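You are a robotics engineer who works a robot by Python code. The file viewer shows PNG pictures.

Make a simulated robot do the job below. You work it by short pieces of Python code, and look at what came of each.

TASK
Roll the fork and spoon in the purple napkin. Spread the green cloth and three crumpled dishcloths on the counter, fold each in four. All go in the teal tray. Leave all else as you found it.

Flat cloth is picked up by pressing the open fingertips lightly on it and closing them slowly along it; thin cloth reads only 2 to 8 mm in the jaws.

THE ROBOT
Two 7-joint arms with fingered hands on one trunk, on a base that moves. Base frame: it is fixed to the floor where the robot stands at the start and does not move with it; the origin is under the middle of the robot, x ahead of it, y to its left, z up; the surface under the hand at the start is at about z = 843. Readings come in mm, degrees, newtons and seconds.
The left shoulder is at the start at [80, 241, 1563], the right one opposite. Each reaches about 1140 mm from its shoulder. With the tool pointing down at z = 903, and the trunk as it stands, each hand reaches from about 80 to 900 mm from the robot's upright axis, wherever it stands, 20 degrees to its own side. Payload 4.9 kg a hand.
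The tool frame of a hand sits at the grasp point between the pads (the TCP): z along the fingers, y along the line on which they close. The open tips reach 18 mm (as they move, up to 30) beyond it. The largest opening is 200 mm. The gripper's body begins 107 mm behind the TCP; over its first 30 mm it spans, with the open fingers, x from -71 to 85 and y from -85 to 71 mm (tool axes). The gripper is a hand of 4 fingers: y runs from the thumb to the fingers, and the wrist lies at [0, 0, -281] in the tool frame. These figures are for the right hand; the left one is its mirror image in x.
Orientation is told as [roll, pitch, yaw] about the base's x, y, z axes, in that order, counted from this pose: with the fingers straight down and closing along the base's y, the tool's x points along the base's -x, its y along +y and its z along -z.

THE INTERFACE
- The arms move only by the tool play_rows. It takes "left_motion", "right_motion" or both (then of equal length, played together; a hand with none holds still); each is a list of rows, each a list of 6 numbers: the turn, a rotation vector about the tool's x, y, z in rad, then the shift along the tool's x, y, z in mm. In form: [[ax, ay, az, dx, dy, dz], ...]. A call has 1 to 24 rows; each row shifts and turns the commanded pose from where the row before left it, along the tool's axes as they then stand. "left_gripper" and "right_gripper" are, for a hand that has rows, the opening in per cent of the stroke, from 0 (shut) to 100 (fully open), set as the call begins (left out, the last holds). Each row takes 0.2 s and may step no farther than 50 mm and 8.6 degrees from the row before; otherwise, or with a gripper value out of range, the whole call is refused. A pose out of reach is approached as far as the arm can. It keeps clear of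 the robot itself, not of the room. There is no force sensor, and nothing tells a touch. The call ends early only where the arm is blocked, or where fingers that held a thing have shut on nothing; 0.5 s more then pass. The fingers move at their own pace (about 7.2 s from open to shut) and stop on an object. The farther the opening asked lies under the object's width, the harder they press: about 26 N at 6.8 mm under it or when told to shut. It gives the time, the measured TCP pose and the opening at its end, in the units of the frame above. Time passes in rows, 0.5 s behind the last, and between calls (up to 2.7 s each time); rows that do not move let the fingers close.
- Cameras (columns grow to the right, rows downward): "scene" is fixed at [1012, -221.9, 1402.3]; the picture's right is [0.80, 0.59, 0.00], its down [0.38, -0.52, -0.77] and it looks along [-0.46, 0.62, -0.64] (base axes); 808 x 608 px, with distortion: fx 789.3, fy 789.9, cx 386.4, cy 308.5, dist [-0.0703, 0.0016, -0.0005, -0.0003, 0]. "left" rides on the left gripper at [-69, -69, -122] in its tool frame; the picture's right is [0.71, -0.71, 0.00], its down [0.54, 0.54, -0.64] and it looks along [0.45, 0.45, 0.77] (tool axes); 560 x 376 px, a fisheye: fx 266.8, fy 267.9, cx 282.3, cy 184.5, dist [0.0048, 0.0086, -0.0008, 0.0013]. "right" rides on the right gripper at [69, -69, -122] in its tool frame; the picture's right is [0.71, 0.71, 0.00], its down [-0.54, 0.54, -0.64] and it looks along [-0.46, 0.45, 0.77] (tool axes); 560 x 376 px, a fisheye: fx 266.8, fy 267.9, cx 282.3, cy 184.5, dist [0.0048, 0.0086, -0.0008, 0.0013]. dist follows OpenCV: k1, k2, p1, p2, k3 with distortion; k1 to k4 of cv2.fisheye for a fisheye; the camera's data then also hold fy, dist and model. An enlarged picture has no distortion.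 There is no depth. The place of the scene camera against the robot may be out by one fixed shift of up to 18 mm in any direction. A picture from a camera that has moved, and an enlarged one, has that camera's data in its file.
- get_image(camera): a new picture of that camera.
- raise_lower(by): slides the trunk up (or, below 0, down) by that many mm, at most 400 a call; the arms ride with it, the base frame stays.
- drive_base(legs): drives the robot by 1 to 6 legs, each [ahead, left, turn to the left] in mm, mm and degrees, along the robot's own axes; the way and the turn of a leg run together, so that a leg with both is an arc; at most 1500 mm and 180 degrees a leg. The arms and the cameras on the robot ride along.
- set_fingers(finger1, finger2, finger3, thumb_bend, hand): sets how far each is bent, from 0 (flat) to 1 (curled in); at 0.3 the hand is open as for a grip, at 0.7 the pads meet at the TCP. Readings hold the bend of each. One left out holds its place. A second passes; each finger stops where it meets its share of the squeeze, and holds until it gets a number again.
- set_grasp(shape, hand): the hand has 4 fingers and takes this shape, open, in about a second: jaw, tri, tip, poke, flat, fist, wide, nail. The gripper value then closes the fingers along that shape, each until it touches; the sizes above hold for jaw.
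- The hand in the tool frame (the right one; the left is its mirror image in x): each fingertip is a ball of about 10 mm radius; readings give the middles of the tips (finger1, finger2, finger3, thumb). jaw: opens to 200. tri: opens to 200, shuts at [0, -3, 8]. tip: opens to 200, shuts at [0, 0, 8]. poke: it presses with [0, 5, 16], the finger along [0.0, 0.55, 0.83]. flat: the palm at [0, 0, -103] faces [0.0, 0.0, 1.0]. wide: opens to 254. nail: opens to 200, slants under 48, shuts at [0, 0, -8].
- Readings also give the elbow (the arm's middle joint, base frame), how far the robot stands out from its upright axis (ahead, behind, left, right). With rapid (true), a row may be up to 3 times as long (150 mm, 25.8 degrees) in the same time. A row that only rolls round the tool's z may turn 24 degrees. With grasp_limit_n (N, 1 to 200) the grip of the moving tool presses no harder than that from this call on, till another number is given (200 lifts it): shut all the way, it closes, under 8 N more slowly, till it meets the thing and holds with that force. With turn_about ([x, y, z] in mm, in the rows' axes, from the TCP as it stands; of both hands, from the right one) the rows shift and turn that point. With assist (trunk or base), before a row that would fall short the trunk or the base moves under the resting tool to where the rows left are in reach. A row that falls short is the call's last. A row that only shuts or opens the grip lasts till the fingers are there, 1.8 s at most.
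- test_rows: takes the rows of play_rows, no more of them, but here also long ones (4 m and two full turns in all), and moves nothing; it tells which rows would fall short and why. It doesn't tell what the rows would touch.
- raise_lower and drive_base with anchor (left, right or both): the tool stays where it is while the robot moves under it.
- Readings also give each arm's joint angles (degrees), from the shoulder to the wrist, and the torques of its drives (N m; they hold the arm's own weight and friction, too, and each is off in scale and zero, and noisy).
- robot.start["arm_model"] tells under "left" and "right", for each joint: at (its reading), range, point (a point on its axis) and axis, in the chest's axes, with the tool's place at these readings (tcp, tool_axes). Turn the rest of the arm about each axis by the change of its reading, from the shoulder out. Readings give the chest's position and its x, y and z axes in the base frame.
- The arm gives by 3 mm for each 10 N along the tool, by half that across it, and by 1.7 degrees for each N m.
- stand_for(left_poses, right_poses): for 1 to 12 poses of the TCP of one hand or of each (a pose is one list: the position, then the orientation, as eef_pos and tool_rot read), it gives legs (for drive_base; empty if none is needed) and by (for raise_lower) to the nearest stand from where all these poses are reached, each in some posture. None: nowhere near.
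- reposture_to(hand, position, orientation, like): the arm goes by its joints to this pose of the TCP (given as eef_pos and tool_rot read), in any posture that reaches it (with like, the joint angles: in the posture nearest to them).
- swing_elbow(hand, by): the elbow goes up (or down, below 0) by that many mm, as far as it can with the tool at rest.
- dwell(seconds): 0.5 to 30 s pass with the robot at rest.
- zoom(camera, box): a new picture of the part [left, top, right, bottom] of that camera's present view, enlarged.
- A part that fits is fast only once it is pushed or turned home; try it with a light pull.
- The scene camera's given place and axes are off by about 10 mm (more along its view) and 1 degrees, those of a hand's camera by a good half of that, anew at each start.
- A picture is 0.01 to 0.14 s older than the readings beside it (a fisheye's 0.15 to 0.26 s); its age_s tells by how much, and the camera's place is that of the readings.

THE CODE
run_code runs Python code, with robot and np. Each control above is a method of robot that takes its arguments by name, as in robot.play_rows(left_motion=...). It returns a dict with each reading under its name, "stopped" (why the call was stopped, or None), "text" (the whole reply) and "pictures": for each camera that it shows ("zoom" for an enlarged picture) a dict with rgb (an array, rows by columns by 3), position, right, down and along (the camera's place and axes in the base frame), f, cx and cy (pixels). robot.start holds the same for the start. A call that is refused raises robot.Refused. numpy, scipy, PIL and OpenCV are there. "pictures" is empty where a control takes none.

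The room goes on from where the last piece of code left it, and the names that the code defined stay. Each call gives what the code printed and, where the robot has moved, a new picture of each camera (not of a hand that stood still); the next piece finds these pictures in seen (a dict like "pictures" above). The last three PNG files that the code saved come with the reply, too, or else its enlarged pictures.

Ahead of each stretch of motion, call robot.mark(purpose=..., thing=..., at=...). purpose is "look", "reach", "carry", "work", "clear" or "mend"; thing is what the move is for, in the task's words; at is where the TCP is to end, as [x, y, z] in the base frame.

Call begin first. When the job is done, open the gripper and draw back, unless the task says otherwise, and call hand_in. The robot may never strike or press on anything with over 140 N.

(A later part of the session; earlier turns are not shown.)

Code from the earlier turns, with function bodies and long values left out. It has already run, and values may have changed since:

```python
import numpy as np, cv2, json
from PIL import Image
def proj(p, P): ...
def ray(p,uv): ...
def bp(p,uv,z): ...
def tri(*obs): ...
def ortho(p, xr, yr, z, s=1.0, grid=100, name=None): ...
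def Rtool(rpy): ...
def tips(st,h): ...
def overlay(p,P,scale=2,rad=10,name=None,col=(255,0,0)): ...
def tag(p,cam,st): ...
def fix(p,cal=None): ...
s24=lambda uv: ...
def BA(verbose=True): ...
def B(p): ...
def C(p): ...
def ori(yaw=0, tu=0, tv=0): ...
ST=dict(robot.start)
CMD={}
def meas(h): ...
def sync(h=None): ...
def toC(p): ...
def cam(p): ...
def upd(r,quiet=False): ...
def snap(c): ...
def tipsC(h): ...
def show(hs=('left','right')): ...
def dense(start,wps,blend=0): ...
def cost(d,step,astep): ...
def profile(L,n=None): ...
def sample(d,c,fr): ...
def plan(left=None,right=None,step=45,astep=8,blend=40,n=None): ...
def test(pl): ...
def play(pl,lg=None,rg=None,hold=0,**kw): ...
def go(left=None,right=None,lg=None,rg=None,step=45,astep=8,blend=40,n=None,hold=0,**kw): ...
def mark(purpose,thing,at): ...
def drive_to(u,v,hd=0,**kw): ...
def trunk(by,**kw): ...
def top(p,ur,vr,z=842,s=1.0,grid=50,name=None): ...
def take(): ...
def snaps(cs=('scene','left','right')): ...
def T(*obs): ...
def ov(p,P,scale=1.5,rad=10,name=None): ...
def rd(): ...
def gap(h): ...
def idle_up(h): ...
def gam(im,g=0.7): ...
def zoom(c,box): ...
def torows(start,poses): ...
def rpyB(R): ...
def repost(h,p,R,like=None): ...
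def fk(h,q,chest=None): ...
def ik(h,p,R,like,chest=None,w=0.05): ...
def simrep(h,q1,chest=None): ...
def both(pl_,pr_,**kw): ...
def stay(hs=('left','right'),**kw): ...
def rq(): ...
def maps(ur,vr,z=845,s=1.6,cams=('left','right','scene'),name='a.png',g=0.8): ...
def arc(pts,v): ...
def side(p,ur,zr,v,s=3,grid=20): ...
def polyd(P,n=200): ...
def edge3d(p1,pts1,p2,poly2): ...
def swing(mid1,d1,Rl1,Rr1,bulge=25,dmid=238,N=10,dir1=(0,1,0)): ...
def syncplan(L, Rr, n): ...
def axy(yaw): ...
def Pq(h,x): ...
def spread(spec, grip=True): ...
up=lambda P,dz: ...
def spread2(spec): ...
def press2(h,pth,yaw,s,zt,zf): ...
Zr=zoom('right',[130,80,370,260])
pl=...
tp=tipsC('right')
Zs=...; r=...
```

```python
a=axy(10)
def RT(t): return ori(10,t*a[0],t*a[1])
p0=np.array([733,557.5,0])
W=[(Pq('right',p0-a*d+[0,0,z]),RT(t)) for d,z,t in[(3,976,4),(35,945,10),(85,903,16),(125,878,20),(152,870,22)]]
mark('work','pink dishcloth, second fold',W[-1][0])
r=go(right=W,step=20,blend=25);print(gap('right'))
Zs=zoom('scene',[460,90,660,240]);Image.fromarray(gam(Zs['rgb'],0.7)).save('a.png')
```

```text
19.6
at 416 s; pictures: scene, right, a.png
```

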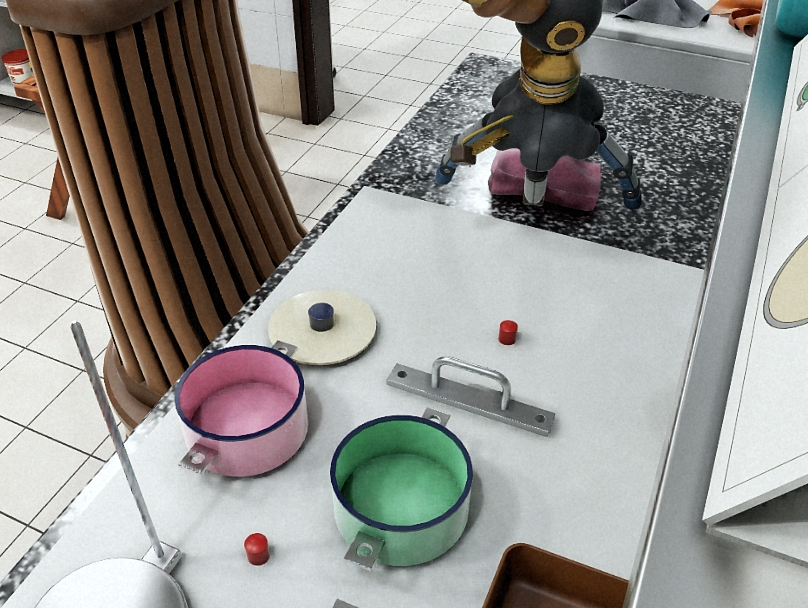

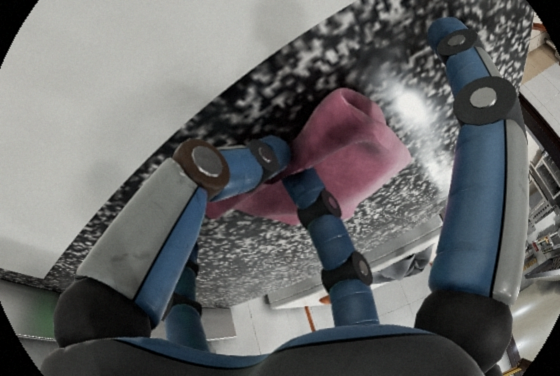

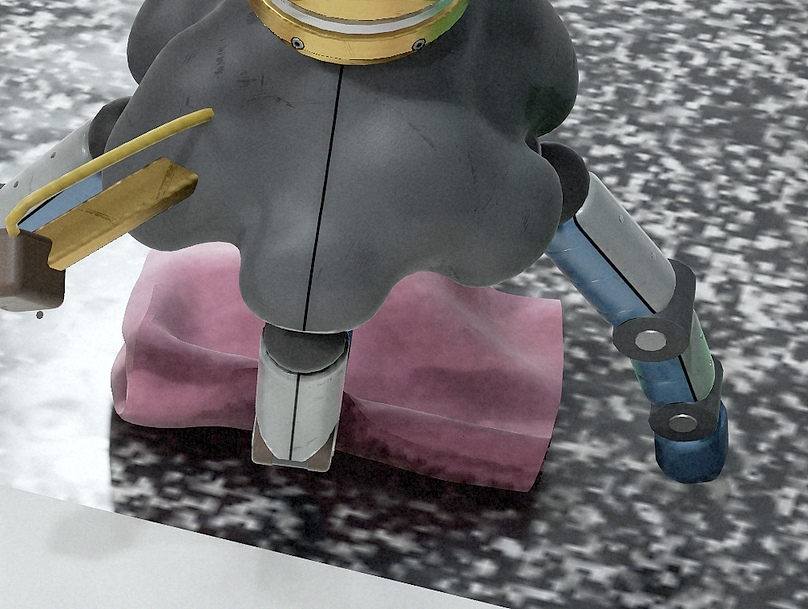

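```python
mark('clear','pink dishcloth',(745,465,950))
r=go(right=[(Pq('right',p0-a*166+[0,0,872]),RT(22))],rg=14,n=2)
r=go(right=[(Pq('right',p0-a*172+[0,0,905]),RT(18)),((755,430,950),ori(-25,2)),((745,465,950),ori(-80,2))],rg=26,blend=25);show()
P=maps((640,860),(360,600),z=848,s=2.1)
Zs=zoom('scene',[460,110,640,245]);Image.fromarray(gam(Zs['rgb'],0.7)).save('b.png')
```

```text
left tcp [ 719.8  850.2 1040.1] err [-0.2  0.2  0.1] 0.2 w 22.8 tip q [14.2, -0.9, -4.1, 108.1, 0.6, -104.0, -39.8] elbow [ 301.  779. 1240.]
right tcp [744.  464.8 949.5] err [-1.  -0.2 -0.5] 0.2 w 50.8 tip q [44.7, 31.1, -97.3, 88.7, 29.3, -83.5, 40.8] elbow [ 455.  161. 1302.]
t 419.9 base [186. 534.] -0.5 chest z 1687.5
at 420 s; pictures: scene, right, a.png, b.png
```

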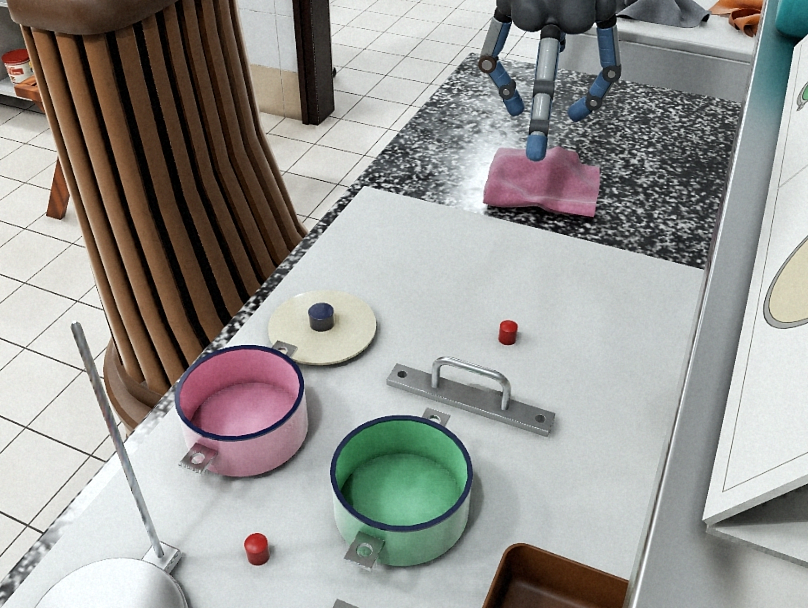

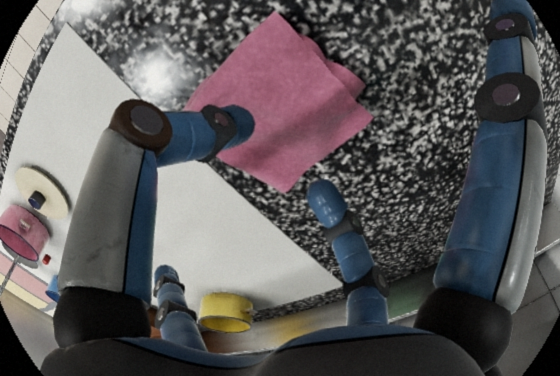

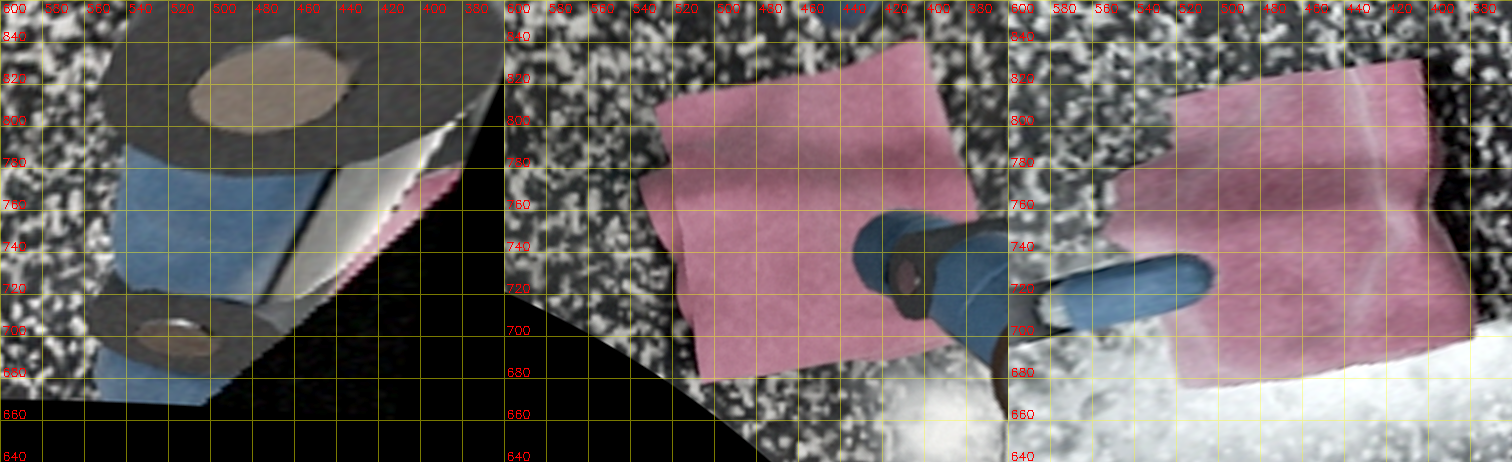

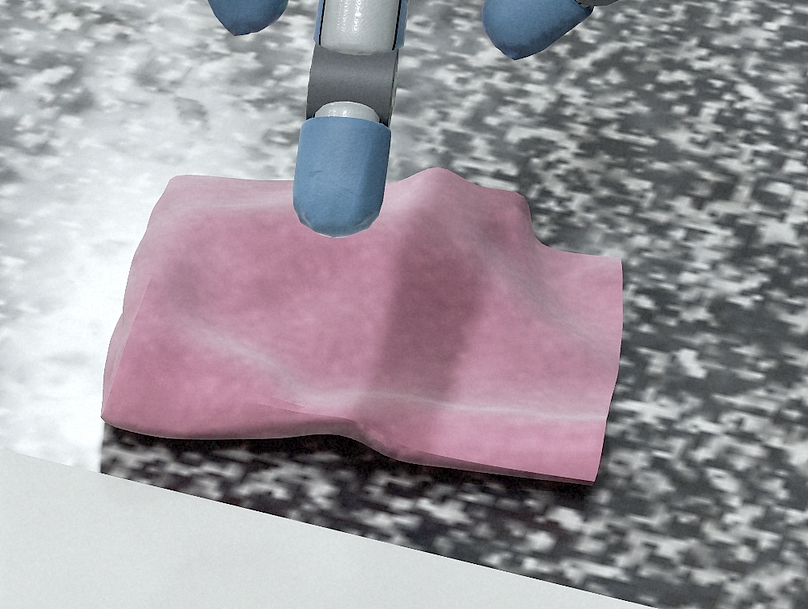

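```python
Zr=zoom('right',[250,0,400,150]);Zl=zoom('left',[0,0,130,130])
Image.fromarray(gam(np.hstack([Zl['rgb'],Zr['rgb']]),0.7)).save('b.png')
```

```text
at 420 s; pictures: b.png
```

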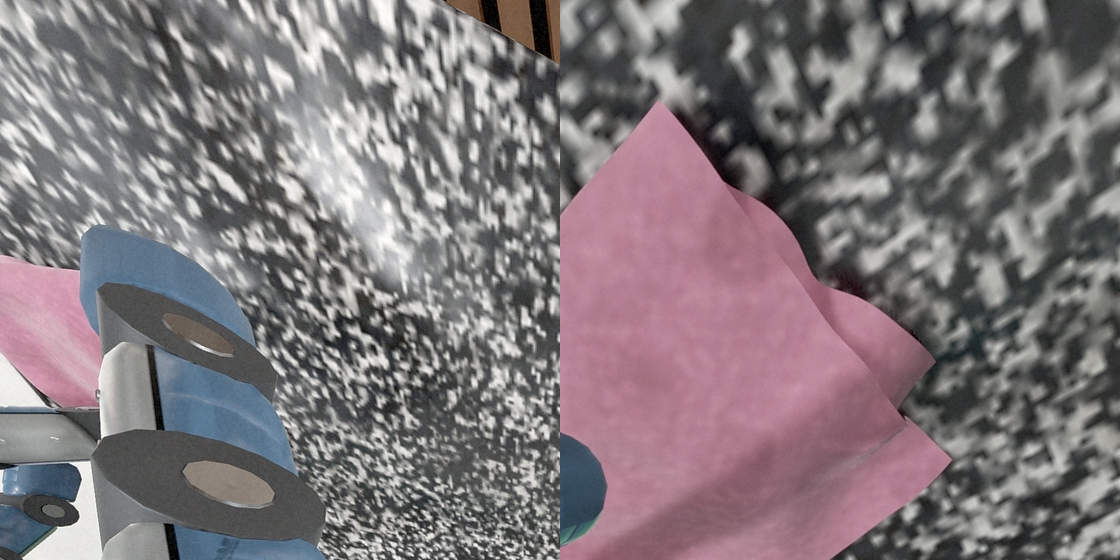

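```python
mark('reach','folded pink dishcloth',(725,455,861))
r=go(right=[(Pq('right',(725,455,890)),ori(-80,1.5)),(Pq('right',(725,455,860.5)),ori(-80,1.3))],rg=20.5,step=18,blend=10);tp=tipsC('right');print(tp[[1,3]])
r=stay(['right'],rg=0,grasp_limit_n=14);print(gap('right'),ST['right_fingertips'])
if gap('right')>19:
    mark('carry','folded pink dishcloth',(1025,300,1220))
    r=go(right=[(Pq('right',(740,452,920)),ori(-82,3)),(Pq('right',(770,440,1000)),ori(-88,8))],step=22);print(gap('right'),ST['right_fingertips'])
    Zs=zoom('scene',[490,10,690,160]);Image.fromarray(gam(Zs['rgb'],0.7)).save('b.png')
```

```text
[[753.19187685 458.60304864 854.92493812]
 [695.59237373 447.83250002 853.99621758]]
22.8 [[129.9, -0.2, -2.5], [0.8, 12.0, 7.2], [-130.0, 0.7, -1.7], [-0.3, -10.8, 7.0]]
22.8 [[115.5, 0.2, 6.8], [2.2, 11.8, 7.8], [-115.6, -0.1, 5.5], [-0.3, -10.8, 7.0]]
at 426 s; pictures: scene, right, b.png
```

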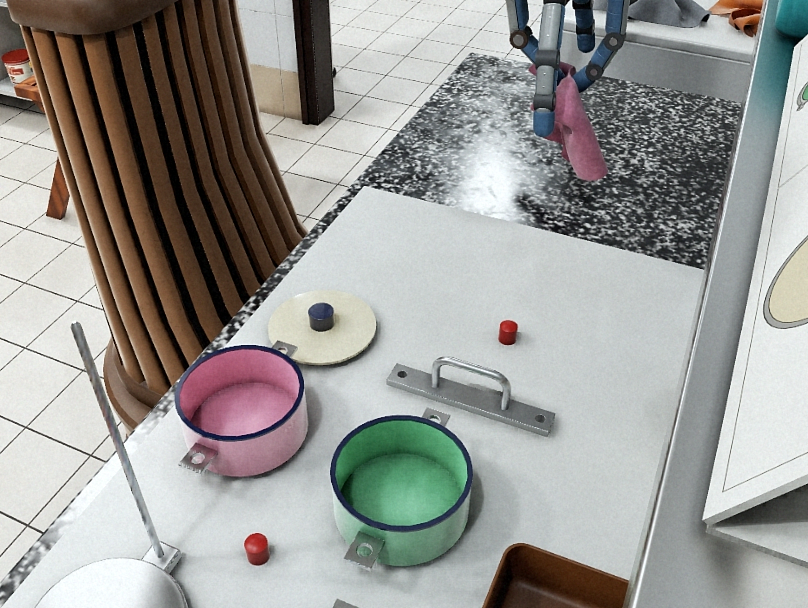

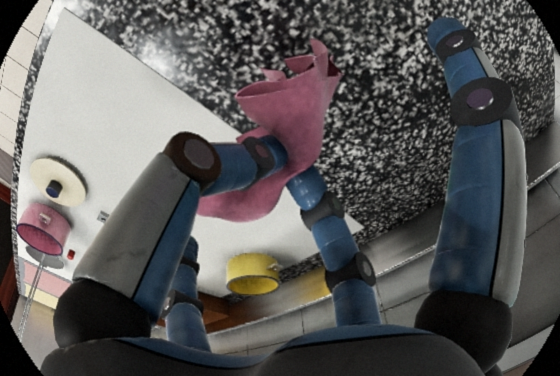

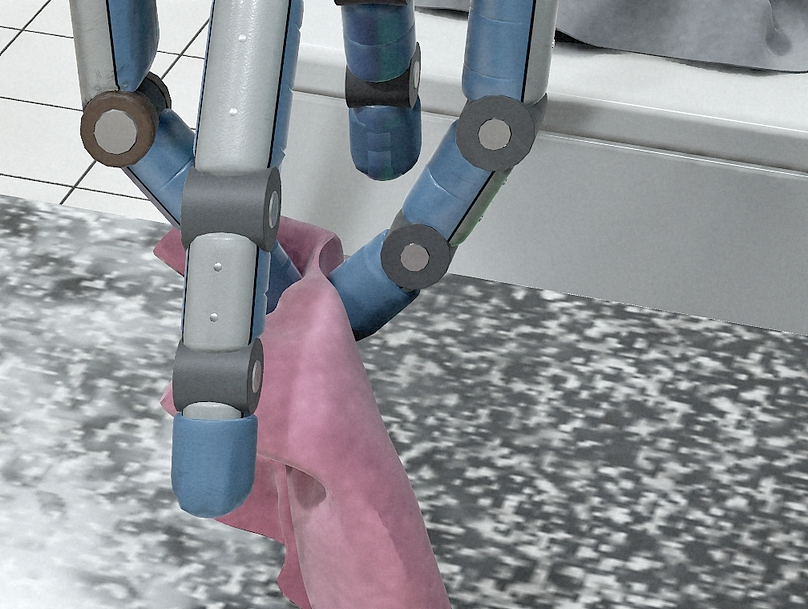

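```python
Zs=zoom('scene',[500,50,680,200]);Zr=zoom('right',[180,20,380,230])
Image.fromarray(gam(Zs['rgb'],0.7)).save('a.png');Image.fromarray(gam(Zr['rgb'],0.7)).save('b.png')
```

```text
at 427 s; pictures: a.png, b.png
```

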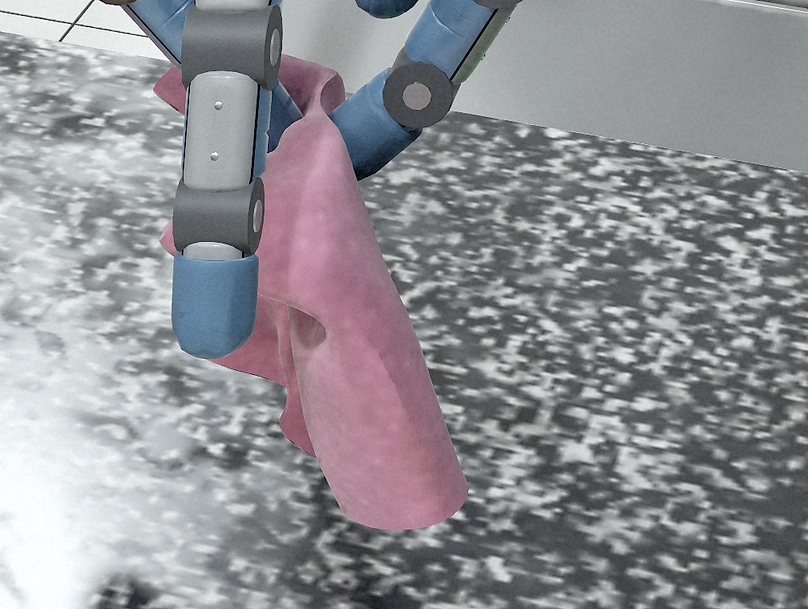

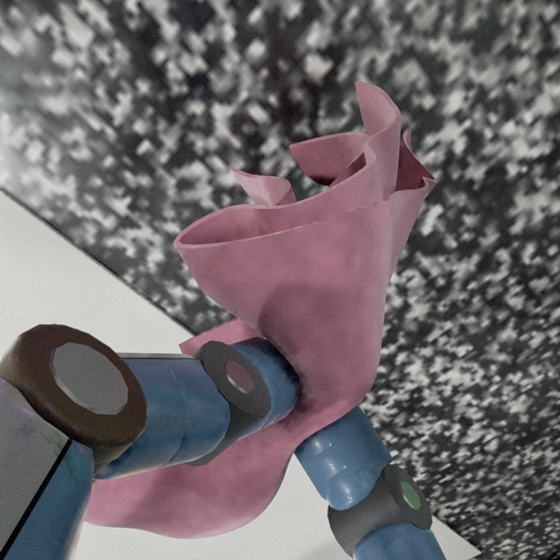

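```python
p=snap('left');Image.fromarray(gam(cv2.resize(p['rgb'],None,fx=2,fy=2,interpolation=cv2.INTER_CUBIC),0.7)).save('a.png')
print(proj(cam(p),np.array([[770,500,950.],[770,440,990]])))
for uv in [(178,240),(232,170),(292,147),(358,85),(435,181),(407,130)]:
    print(uv,[ (np.round(X).tolist(),np.round(proj(cam(Zs),X[None])[0]).tolist()) for X in [bp(cam(Zr),uv,z) for z in (980,950,920,890)]])
```

```text
[[ -5.94853348 102.48691071]
 [-50.78710658 115.64890515]]
(178, 240) [([723.0, 449.0, 980.0], [156.0, 145.0]), ([732.0, 436.0, 950.0], [163.0, 261.0]), ([742.0, 423.0, 920.0], [169.0, 376.0]), ([751.0, 411.0, 890.0], [176.0, 488.0])]
(232, 170) [([721.0, 468.0, 980.0], [168.0, 117.0]), ([730.0, 460.0, 950.0], [177.0, 226.0]), ([739.0, 452.0, 920.0], [186.0, 331.0]), ([748.0, 444.0, 890.0], [195.0, 434.0])]
(292, 147) [([726.0, 480.0, 980.0], [196.0, 105.0]), ([737.0, 475.0, 950.0], [211.0, 209.0]), ([747.0, 470.0, 920.0], [226.0, 311.0]), ([757.0, 465.0, 890.0], [241.0, 410.0])]
(358, 85) [([727.0, 497.0, 980.0], [213.0, 84.0]), ([737.0, 496.0, 950.0], [231.0, 182.0]), ([748.0, 494.0, 920.0], [250.0, 278.0]), ([758.0, 493.0, 890.0], [267.0, 370.0])]
(435, 181) [([754.0, 498.0, 980.0], [298.0, 97.0]), ([770.0, 497.0, 950.0], [335.0, 200.0]), ([787.0, 496.0, 920.0], [372.0, 300.0]), ([803.0, 494.0, 890.0], [407.0, 396.0])]
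(407, 130) [([741.0, 499.0, 980.0], [258.0, 88.0]), ([754.0, 498.0, 950.0], [286.0, 188.0]), ([768.0, 498.0, 920.0], [314.0, 285.0]), ([781.0, 497.0, 890.0], [340.0, 379.0])]
at 427 s; pictures: a.png
```

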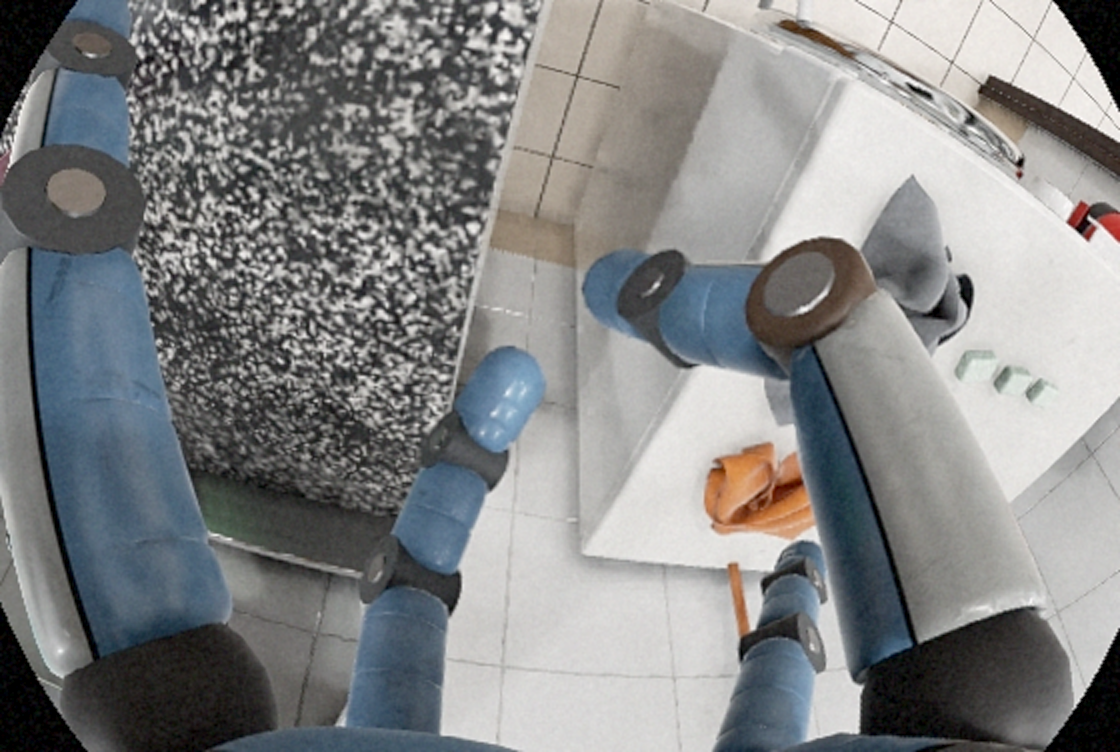

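```python
pl=plan(right=[((785,390,1200),ori(-92,18)),((815,350,1350),ori(-95,25)),((940,325,1378),ori(-96,22))],step=40,blend=60);r=test(pl)
if 'short' not in r['text']:
    r=play(pl);show();print(gap('right'),ST['right_fingertips'])
    p=snap('right');Image.fromarray(gam(cv2.resize(p['rgb'],None,fx=2,fy=2,interpolation=cv2.INTER_CUBIC),0.8)).save('a.png')
    Image.fromarray(gam(np.hstack([top(p,(900,1220),(100,480),z,1.8,grid=20) for z in (1180,1241)]),0.8)).save('b.png')
```

```text
every row is in reach
right fingertips at the last pose, as now bent (base frame): [[835.0, 637.0, 1376.0], [860.0, 525.0, 1376.0], [862.0, 406.0, 1368.0], [840.0, 521.0, 1368.0]]
left tcp [ 719.8  849.3 1040.3] err [-0.2 -0.7  0.3] 0.2 w 22.8 tip q [14.3, -1.0, -4.0, 108.2, 0.6, -104.0, -39.8] elbow [ 300.  779. 1240.]
right tcp [ 939.7  325.7 1377.5] err [-0.3  0.7 -0.5] 0.2 w 6.5 tip q [45.9, 64.7, -75.3, 109.3, 50.8, -97.8, 57.5] elbow [ 577.   25. 1507.]
t 431.0 base [186. 534.] -0.5 chest z 1688.0
21.2 [[115.5, 0.2, 6.8], [2.2, 11.8, 7.8], [-115.6, -0.1, 5.5], [0.1, -9.3, 7.2]]
at 431 s; pictures: scene, right, a.png, b.png
```

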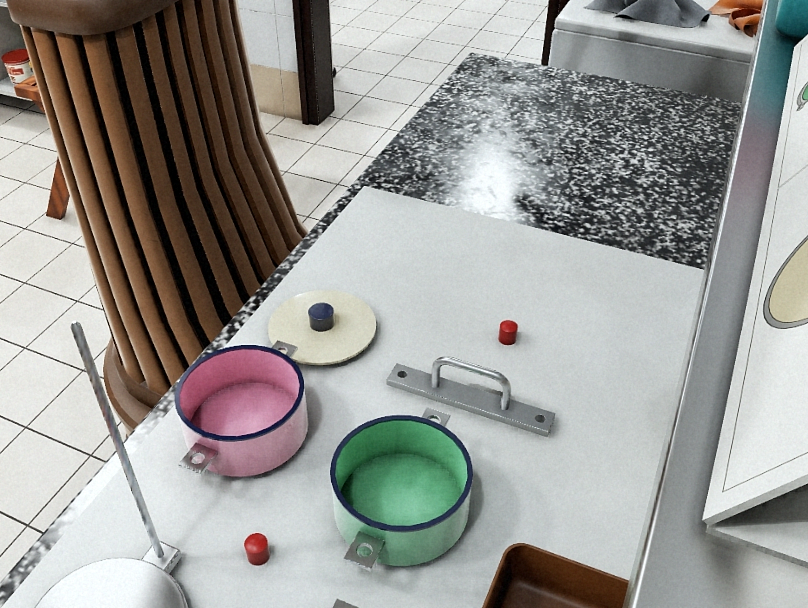

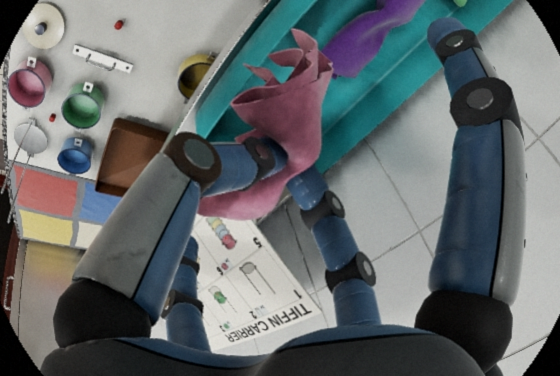

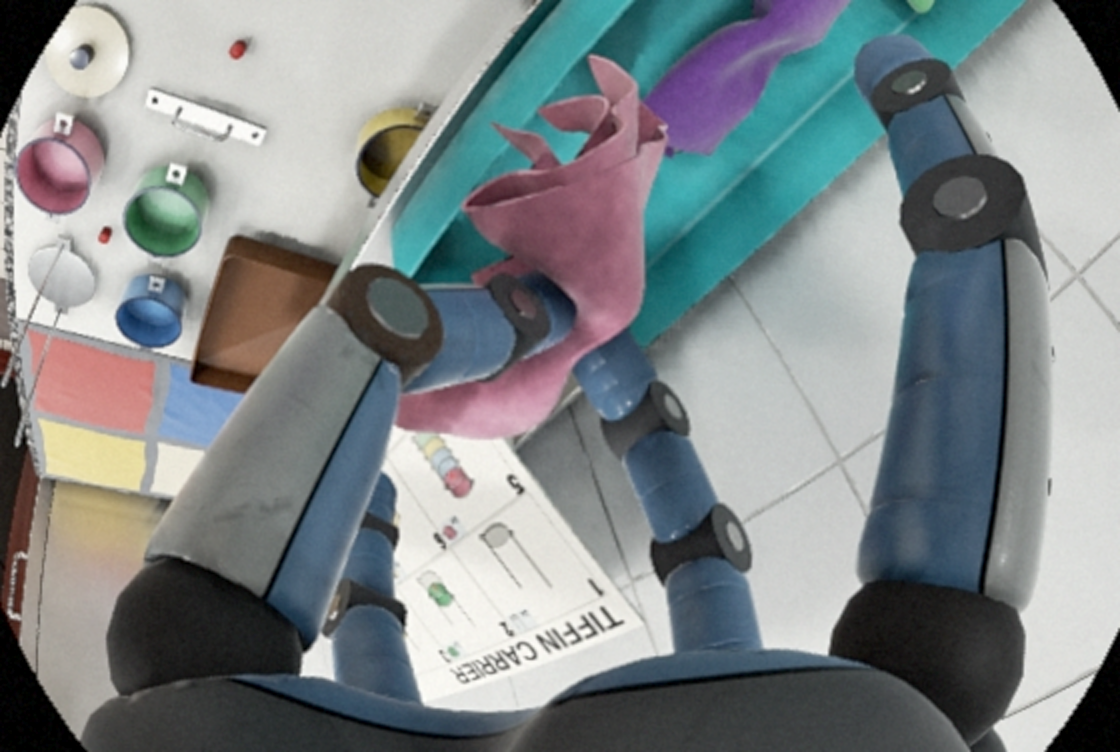

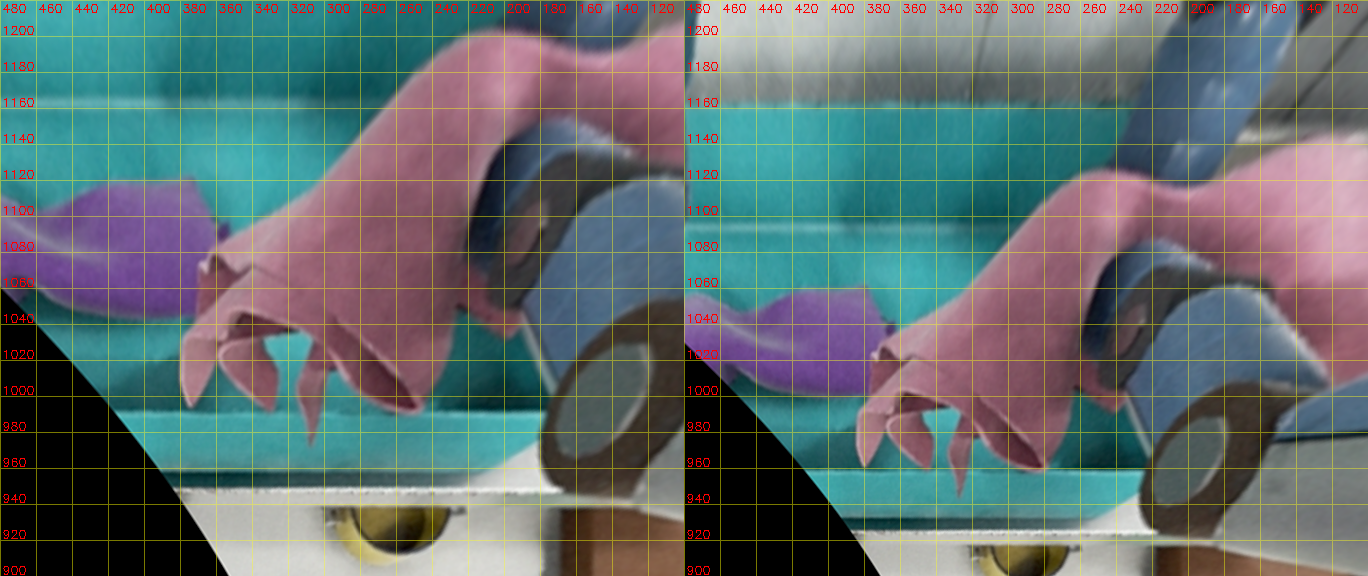

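```python
upd(robot.set_fingers(finger1=0.0,finger3=0.46,hand='right'));print(gap('right'),ST['right_fingertips'])
pl=plan(right=[((1060,303,1378),ori(-95,22,-5)),((1114,299,1325),ori(-94,24,-5))],step=35,blend=40);r=test(pl)
if 'short' not in r['text']:
    r=play(pl);show();print(gap('right'))
    p=snap('right');Image.fromarray(gam(cv2.resize(p['rgb'],None,fx=2,fy=2,interpolation=cv2.INTER_CUBIC),0.8)).save('a.png')
```

```text
21.2 [[131.3, -0.3, -3.1], [2.2, 11.8, 7.8], [-101.1, -0.5, 12.0], [0.1, -9.3, 7.2]]
every row is in reach
right fingertips at the last pose, as now bent (base frame): [[1003.0, 663.0, 1321.0], [1035.0, 537.0, 1324.0], [1041.0, 434.0, 1320.0], [1017.0, 532.0, 1315.0]]
left tcp [ 719.6  849.6 1040.4] err [-0.4 -0.4  0.4] 0.2 w 22.8 tip q [14.3, -1.1, -4.0, 108.4, 0.6, -104.0, -39.8] elbow [ 299.  779. 1240.]
right tcp [1113.6  300.2 1324.6] err [-0.4  1.2 -0.4] 0.2 w 126.0 fingers q [31.7, 69.6, -74.7, 74.1, 47.4, -82.1, 41.6] elbow [ 646.  103. 1542.]
t 434.7 base [186. 534.] -0.5 chest z 1688.0
21.2
at 435 s; pictures: scene, right, a.png
```

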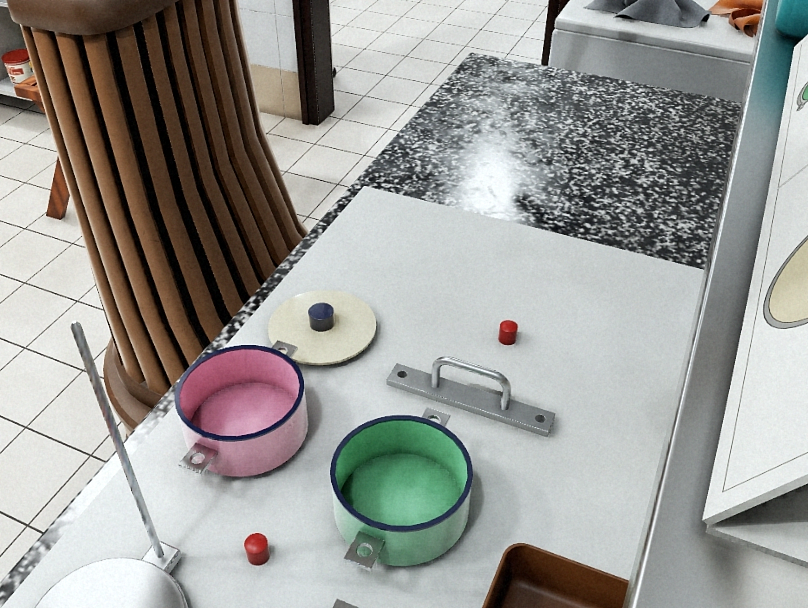

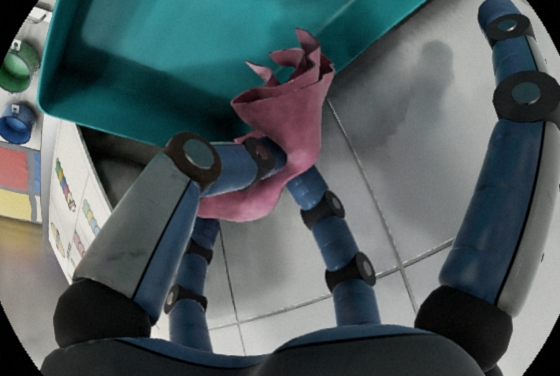

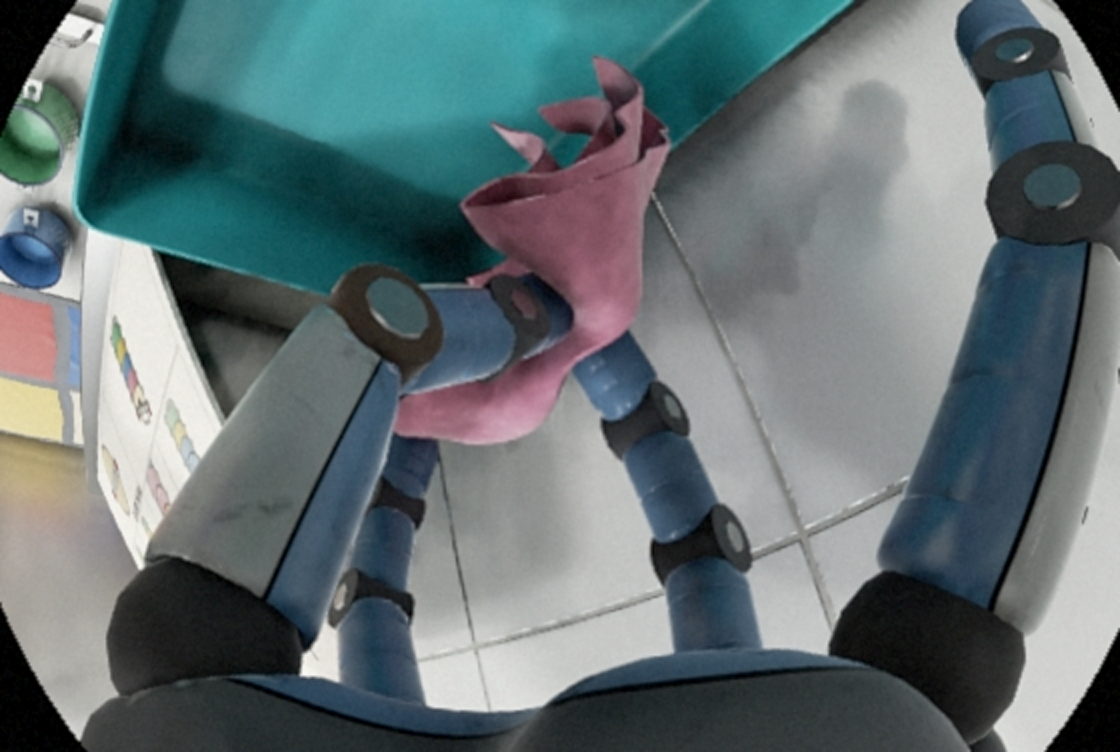

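```python
print(ST['right_fingertips'],tipsC('right'))
for a_,b_ in [((400,528),(200,537)),((467,490),(240,525)),((345,515),(100,522)),((290,430),(292,147)),((215,360),(232,170)),((290,430),(358,85))]:
    X,res=T((Zs,a_),(Zr,b_));Xt=(X-np.array([770,440,1000]))@ori(-88,8);print(np.round(X),np.round(res,1),'now',np.round(meas('right')[0]+meas('right')[1]@Xt))
for uv in [(235,221),(260,215),(200,215)]:
    print([np.round(bp(cam(p),uv,z)) for z in (1290,1260,1241)])
print(bp(cam(p),(80,125),1200),bp(cam(p),(110,212),1270))
```

```text
[[140.3, 0.6, -10.3], [2.2, 11.8, 7.8], [-84.6, -0.5, 12.2], [0.1, -9.3, 7.2]] [[1121.20140972  440.65530654 1326.40039091]
 [1127.64749958  301.1372519  1322.1789746 ]
 [1111.25579418  215.00518189 1317.99944002]
 [1108.00025623  300.162703   1314.24070758]]
[832. 328. 944.] [2.5 2.5] now [1176.  179. 1293.]
[843. 348. 946.] [0.9 0.9] now [1187.  198. 1297.]
[806. 312. 947.] [12.2 12.2] now [1148.  166. 1289.]
[766. 465. 883.] [7. 7.] now [1145.  317. 1210.]
[745. 451. 912.] [4. 4.] now [1115.  307. 1232.]
[767. 493. 870.] [1.8 1.8] now [1152.  344. 1196.]
[array([1176.,  169., 1290.]), array([1221.,  113., 1260.]), array([1249.,   77., 1241.])]
[array([1196.,  189., 1290.]), array([1246.,  138., 1260.]), array([1277.,  106., 1241.])]
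[array([1131.,  172., 1290.]), array([1164.,  117., 1260.]), array([1184.,   82., 1241.])]
[1000.6  154.3 1200. ] [1051.8  112.3 1270. ]
at 435 s; pictures: none, as the robot has not moved
```

```python
for X in [(770,365,985),(775,370,965),(790,390,900),(800,380,910),(810,365,920),(820,350,930),(832,328,944),(770,440,992),(770,500,985),(775,500,890)]:
    X=np.array([X],float);print(X[0],'scene',np.round(proj(cam(Zs),X)[0]),'right',np.round(proj(cam(Zr),X)[0]))
```

```text
[770. 365. 985.] scene [238. 282.] right [123. 514.]
[775. 370. 965.] scene [251. 343.] right [149. 467.]
[790. 390. 900.] scene [288. 520.] right [217. 345.]
[800. 380. 910.] scene [318. 514.] right [219. 386.]
[810. 365. 920.] scene [345. 517.] right [213. 432.]
[820. 350. 930.] scene [373. 520.] right [207. 476.]
[832. 328. 944.] scene [407. 525.] right [194. 534.]
[770. 440. 992.] scene [310. 147.] right [295. 402.]
[770. 500. 985.] scene [355.  88.] right [487. 235.]
[775. 500. 890.] scene [324. 371.] right [405. 109.]
at 435 s; pictures: none, as the robot has not moved
```

```python
W=[((1088,303,1322),ori(-102,10,-5)),((1094,303,1288),ori(-102,11,-5)),((1072,302,1256),ori(-99,9,-5)),((1042,300,1231),ori(-95,5,-5)),((1023,299,1218),ori(-92,3,-4))]
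pl=plan(right=W,step=16,astep=6,blend=15);r=test(pl)
if 'short' not in r['text']:
    r=play(pl);show();print(gap('right'))
    p=snap('right');Image.fromarray(gam(cv2.resize(p['rgb'],None,fx=2,fy=2,interpolation=cv2.INTER_CUBIC),0.7)).save('a.png')
```

```text
every row is in reach
right fingertips at the last pose, as now bent (base frame): [[907.0, 652.0, 1219.0], [945.0, 517.0, 1212.0], [948.0, 434.0, 1213.0], [925.0, 512.0, 1211.0]]
left tcp [ 719.7  849.6 1040.3] err [-0.3 -0.4  0.3] 0.2 w 22.8 tip q [14.3, -1.1, -4.0, 108.4, 0.6, -104.1, -39.8] elbow [ 299.  779. 1240.]
right tcp [1022.4  299.3 1218.2] err [-0.6  0.3  0.2] 0.3 w 126.2 fingers q [30.3, 64.9, -76.5, 67.8, 56.8, -91.5, 35.5] elbow [ 638.  119. 1507.]
t 438.5 base [186. 534.] -0.5 chest z 1687.4
22.2
at 439 s; pictures: scene, right, a.png
```

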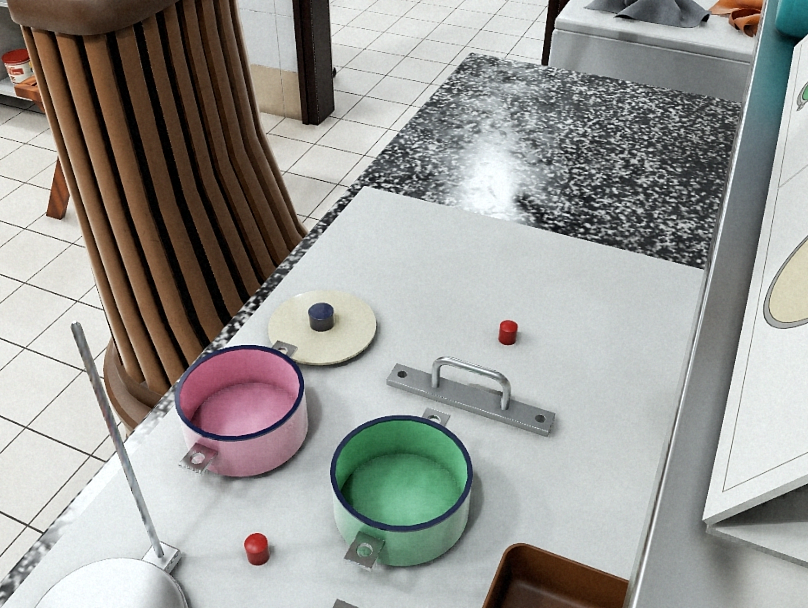

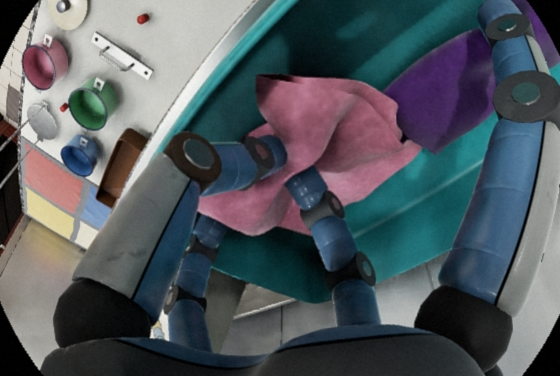

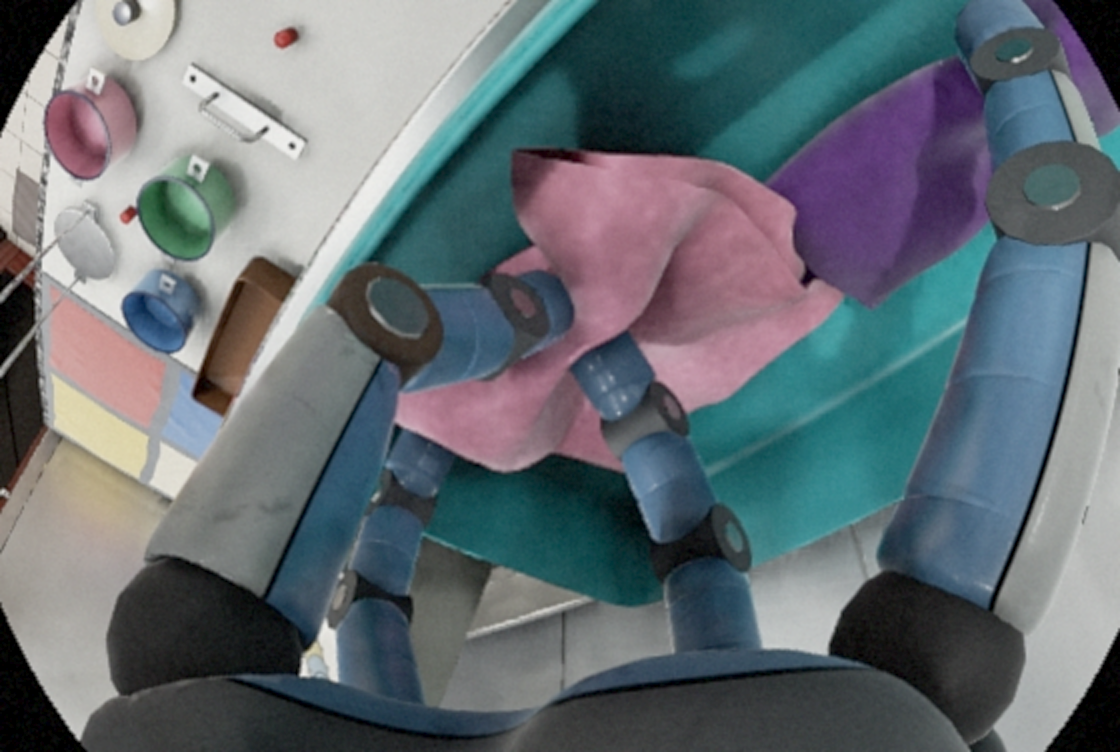

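```python
mark('clear','folded pink dishcloth',(1010,320,1350))
upd(robot.set_fingers(finger2=0.57,thumb_bend=0.645,hand='right'));print(ST['right_fingertips'])
r=go(right=[((1026,301,1262),ori(-92,4,-4)),((1030,305,1300),ori(-92,5,-3))],step=18);show()
p=snap('right');Image.fromarray(gam(cv2.resize(p['rgb'],None,fx=2,fy=2,interpolation=cv2.INTER_CUBIC),0.7)).save('a.png')
Image.fromarray(gam(top(p,(930,1190),(170,450),1190,2.5,grid=20),0.7)).save('b.png')
```

```text
[[140.3, 0.6, -10.3], [0.3, 22.2, 6.0], [-69.9, 0.5, 8.1], [0.2, -25.2, 8.9]]
left tcp [ 719.7  849.6 1040.2] err [-0.3 -0.4  0.2] 0.2 w 22.8 tip q [14.3, -1.1, -4.0, 108.3, 0.6, -104.1, -39.8] elbow [ 299.  779. 1240.]
right tcp [1028.7  305.1 1300.3] err [-1.3  0.1  0.3] 0.2 w 128.2 fingers q [31.2, 68.9, -73.1, 72.9, 59.2, -96.5, 37.7] elbow [ 645.  107. 1538.]
t 441.6 base [186. 534.] -0.5 chest z 1687.6
at 442 s; pictures: scene, right, a.png, b.png
```

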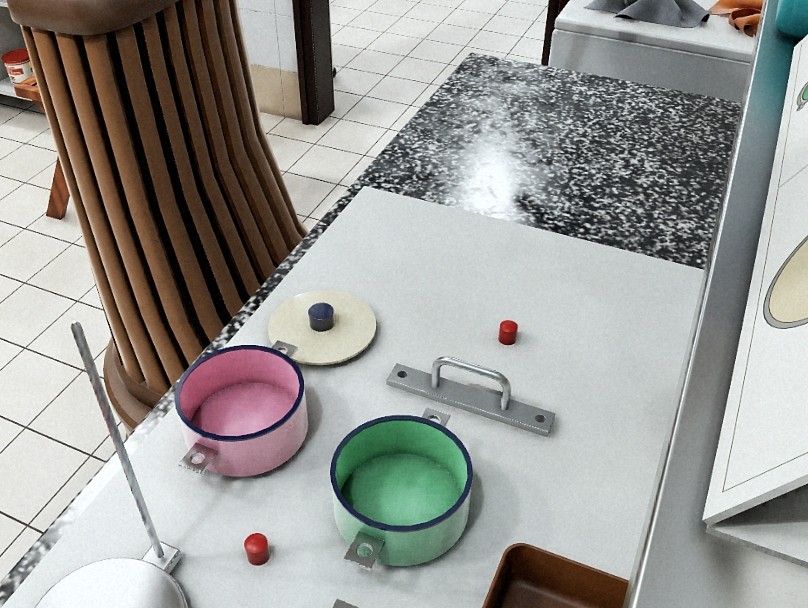

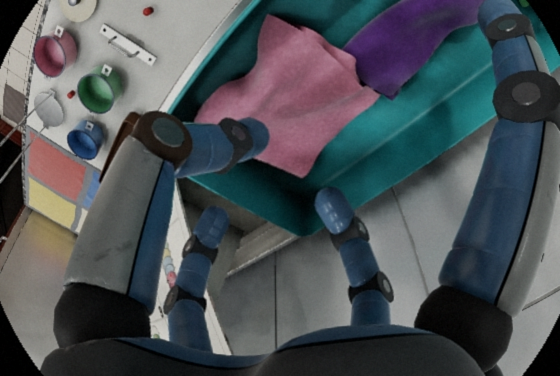

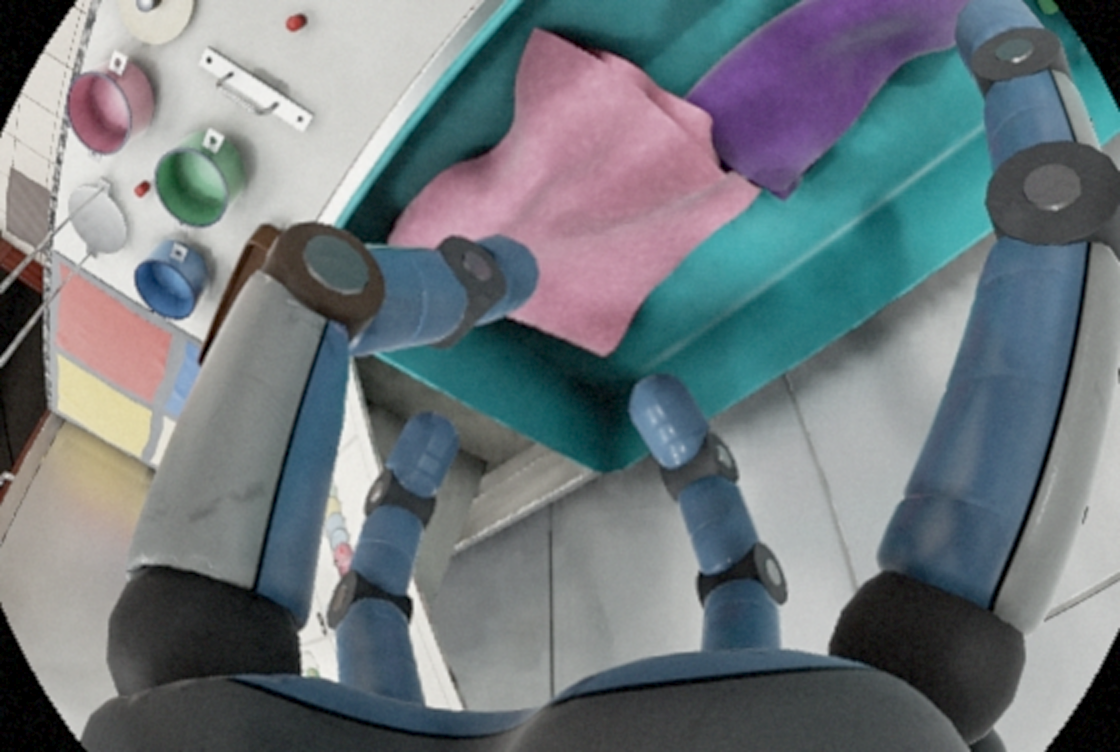

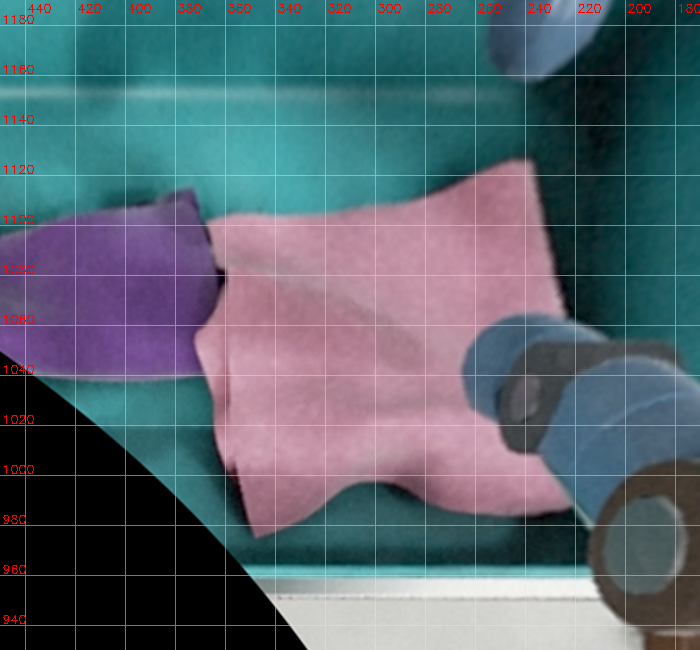

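```python
Zr=zoom('right',[240,0,400,130]);Image.fromarray(gam(Zr['rgb'],0.7)).save('a.png');PK1=snap('right');ZK1=Zr
```

```text
at 442 s; pictures: a.png
```

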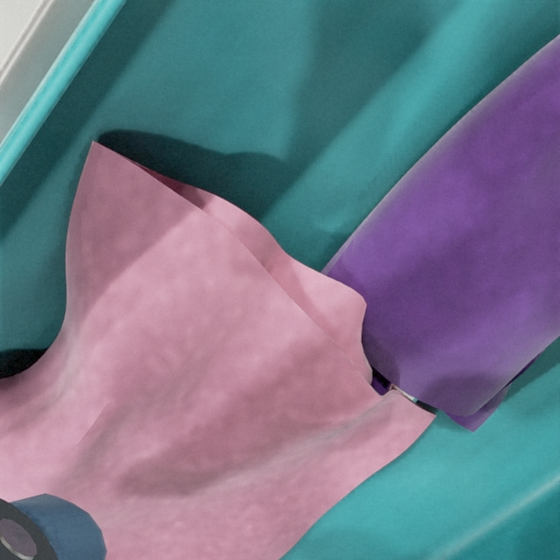

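```python
mark('reach','grey dishcloth',(685,1075,975))
pl=plan(left=[((700,960,1020),ori(-100,3)),((680,1075,985),ori(-78,3))],right=[((1005,400,1335),ori(-94,14)),((930,480,1340),ori(-95,24))],step=40);r=test(pl)
if 'short' not in r['text']:
    r=play(pl,lg=15);show()
    G1=snap('left');PK2=snap('right')
    Image.fromarray(gam(np.hstack([top(G1,(600,940),(980,1300),856,2,grid=20),top(snap('scene'),(600,940),(980,1300),856,2,grid=20)]),0.8)).save('a.png')
    q=proj(cam(PK2),np.array([[1050,340,1195.]]))[0];ZK2=zoom('right',[q[0]-60,q[1]-60,q[0]+60,q[1]+60]);Image.fromarray(gam(ZK2['rgb'],0.7)).save('b.png')
```

```text
every row is in reach
left fingertips at the last pose, as now bent (base frame): [[491.0, 1063.0, 999.0], [451.0, 1205.0, 978.0], [371.0, 1327.0, 994.0], [411.0, 1187.0, 975.0]]
right fingertips at the last pose, as now bent (base frame): [[779.0, 808.0, 1354.0], [846.0, 676.0, 1350.0], [816.0, 602.0, 1330.0], [783.0, 668.0, 1322.0]]
left tcp [ 679.7 1075.   984. ] err [-0.3 -0.  -1. ] 0.3 w 29.0 tip q [28.1, 5.1, 10.3, 93.4, 1.2, -95.8, -25.9] elbow [ 334.  818. 1247.]
right tcp [ 928.7  481.5 1339.9] err [-1.3  1.5 -0.1] 0.2 w 128.2 fingers q [30.6, 62.6, -78.4, 106.5, 42.8, -97.8, 69.1] elbow [ 630.  122. 1490.]
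t 443.6 base [186. 534.] -0.5 chest z 1688.7
at 444 s; pictures: scene, right, left, a.png, b.png
```

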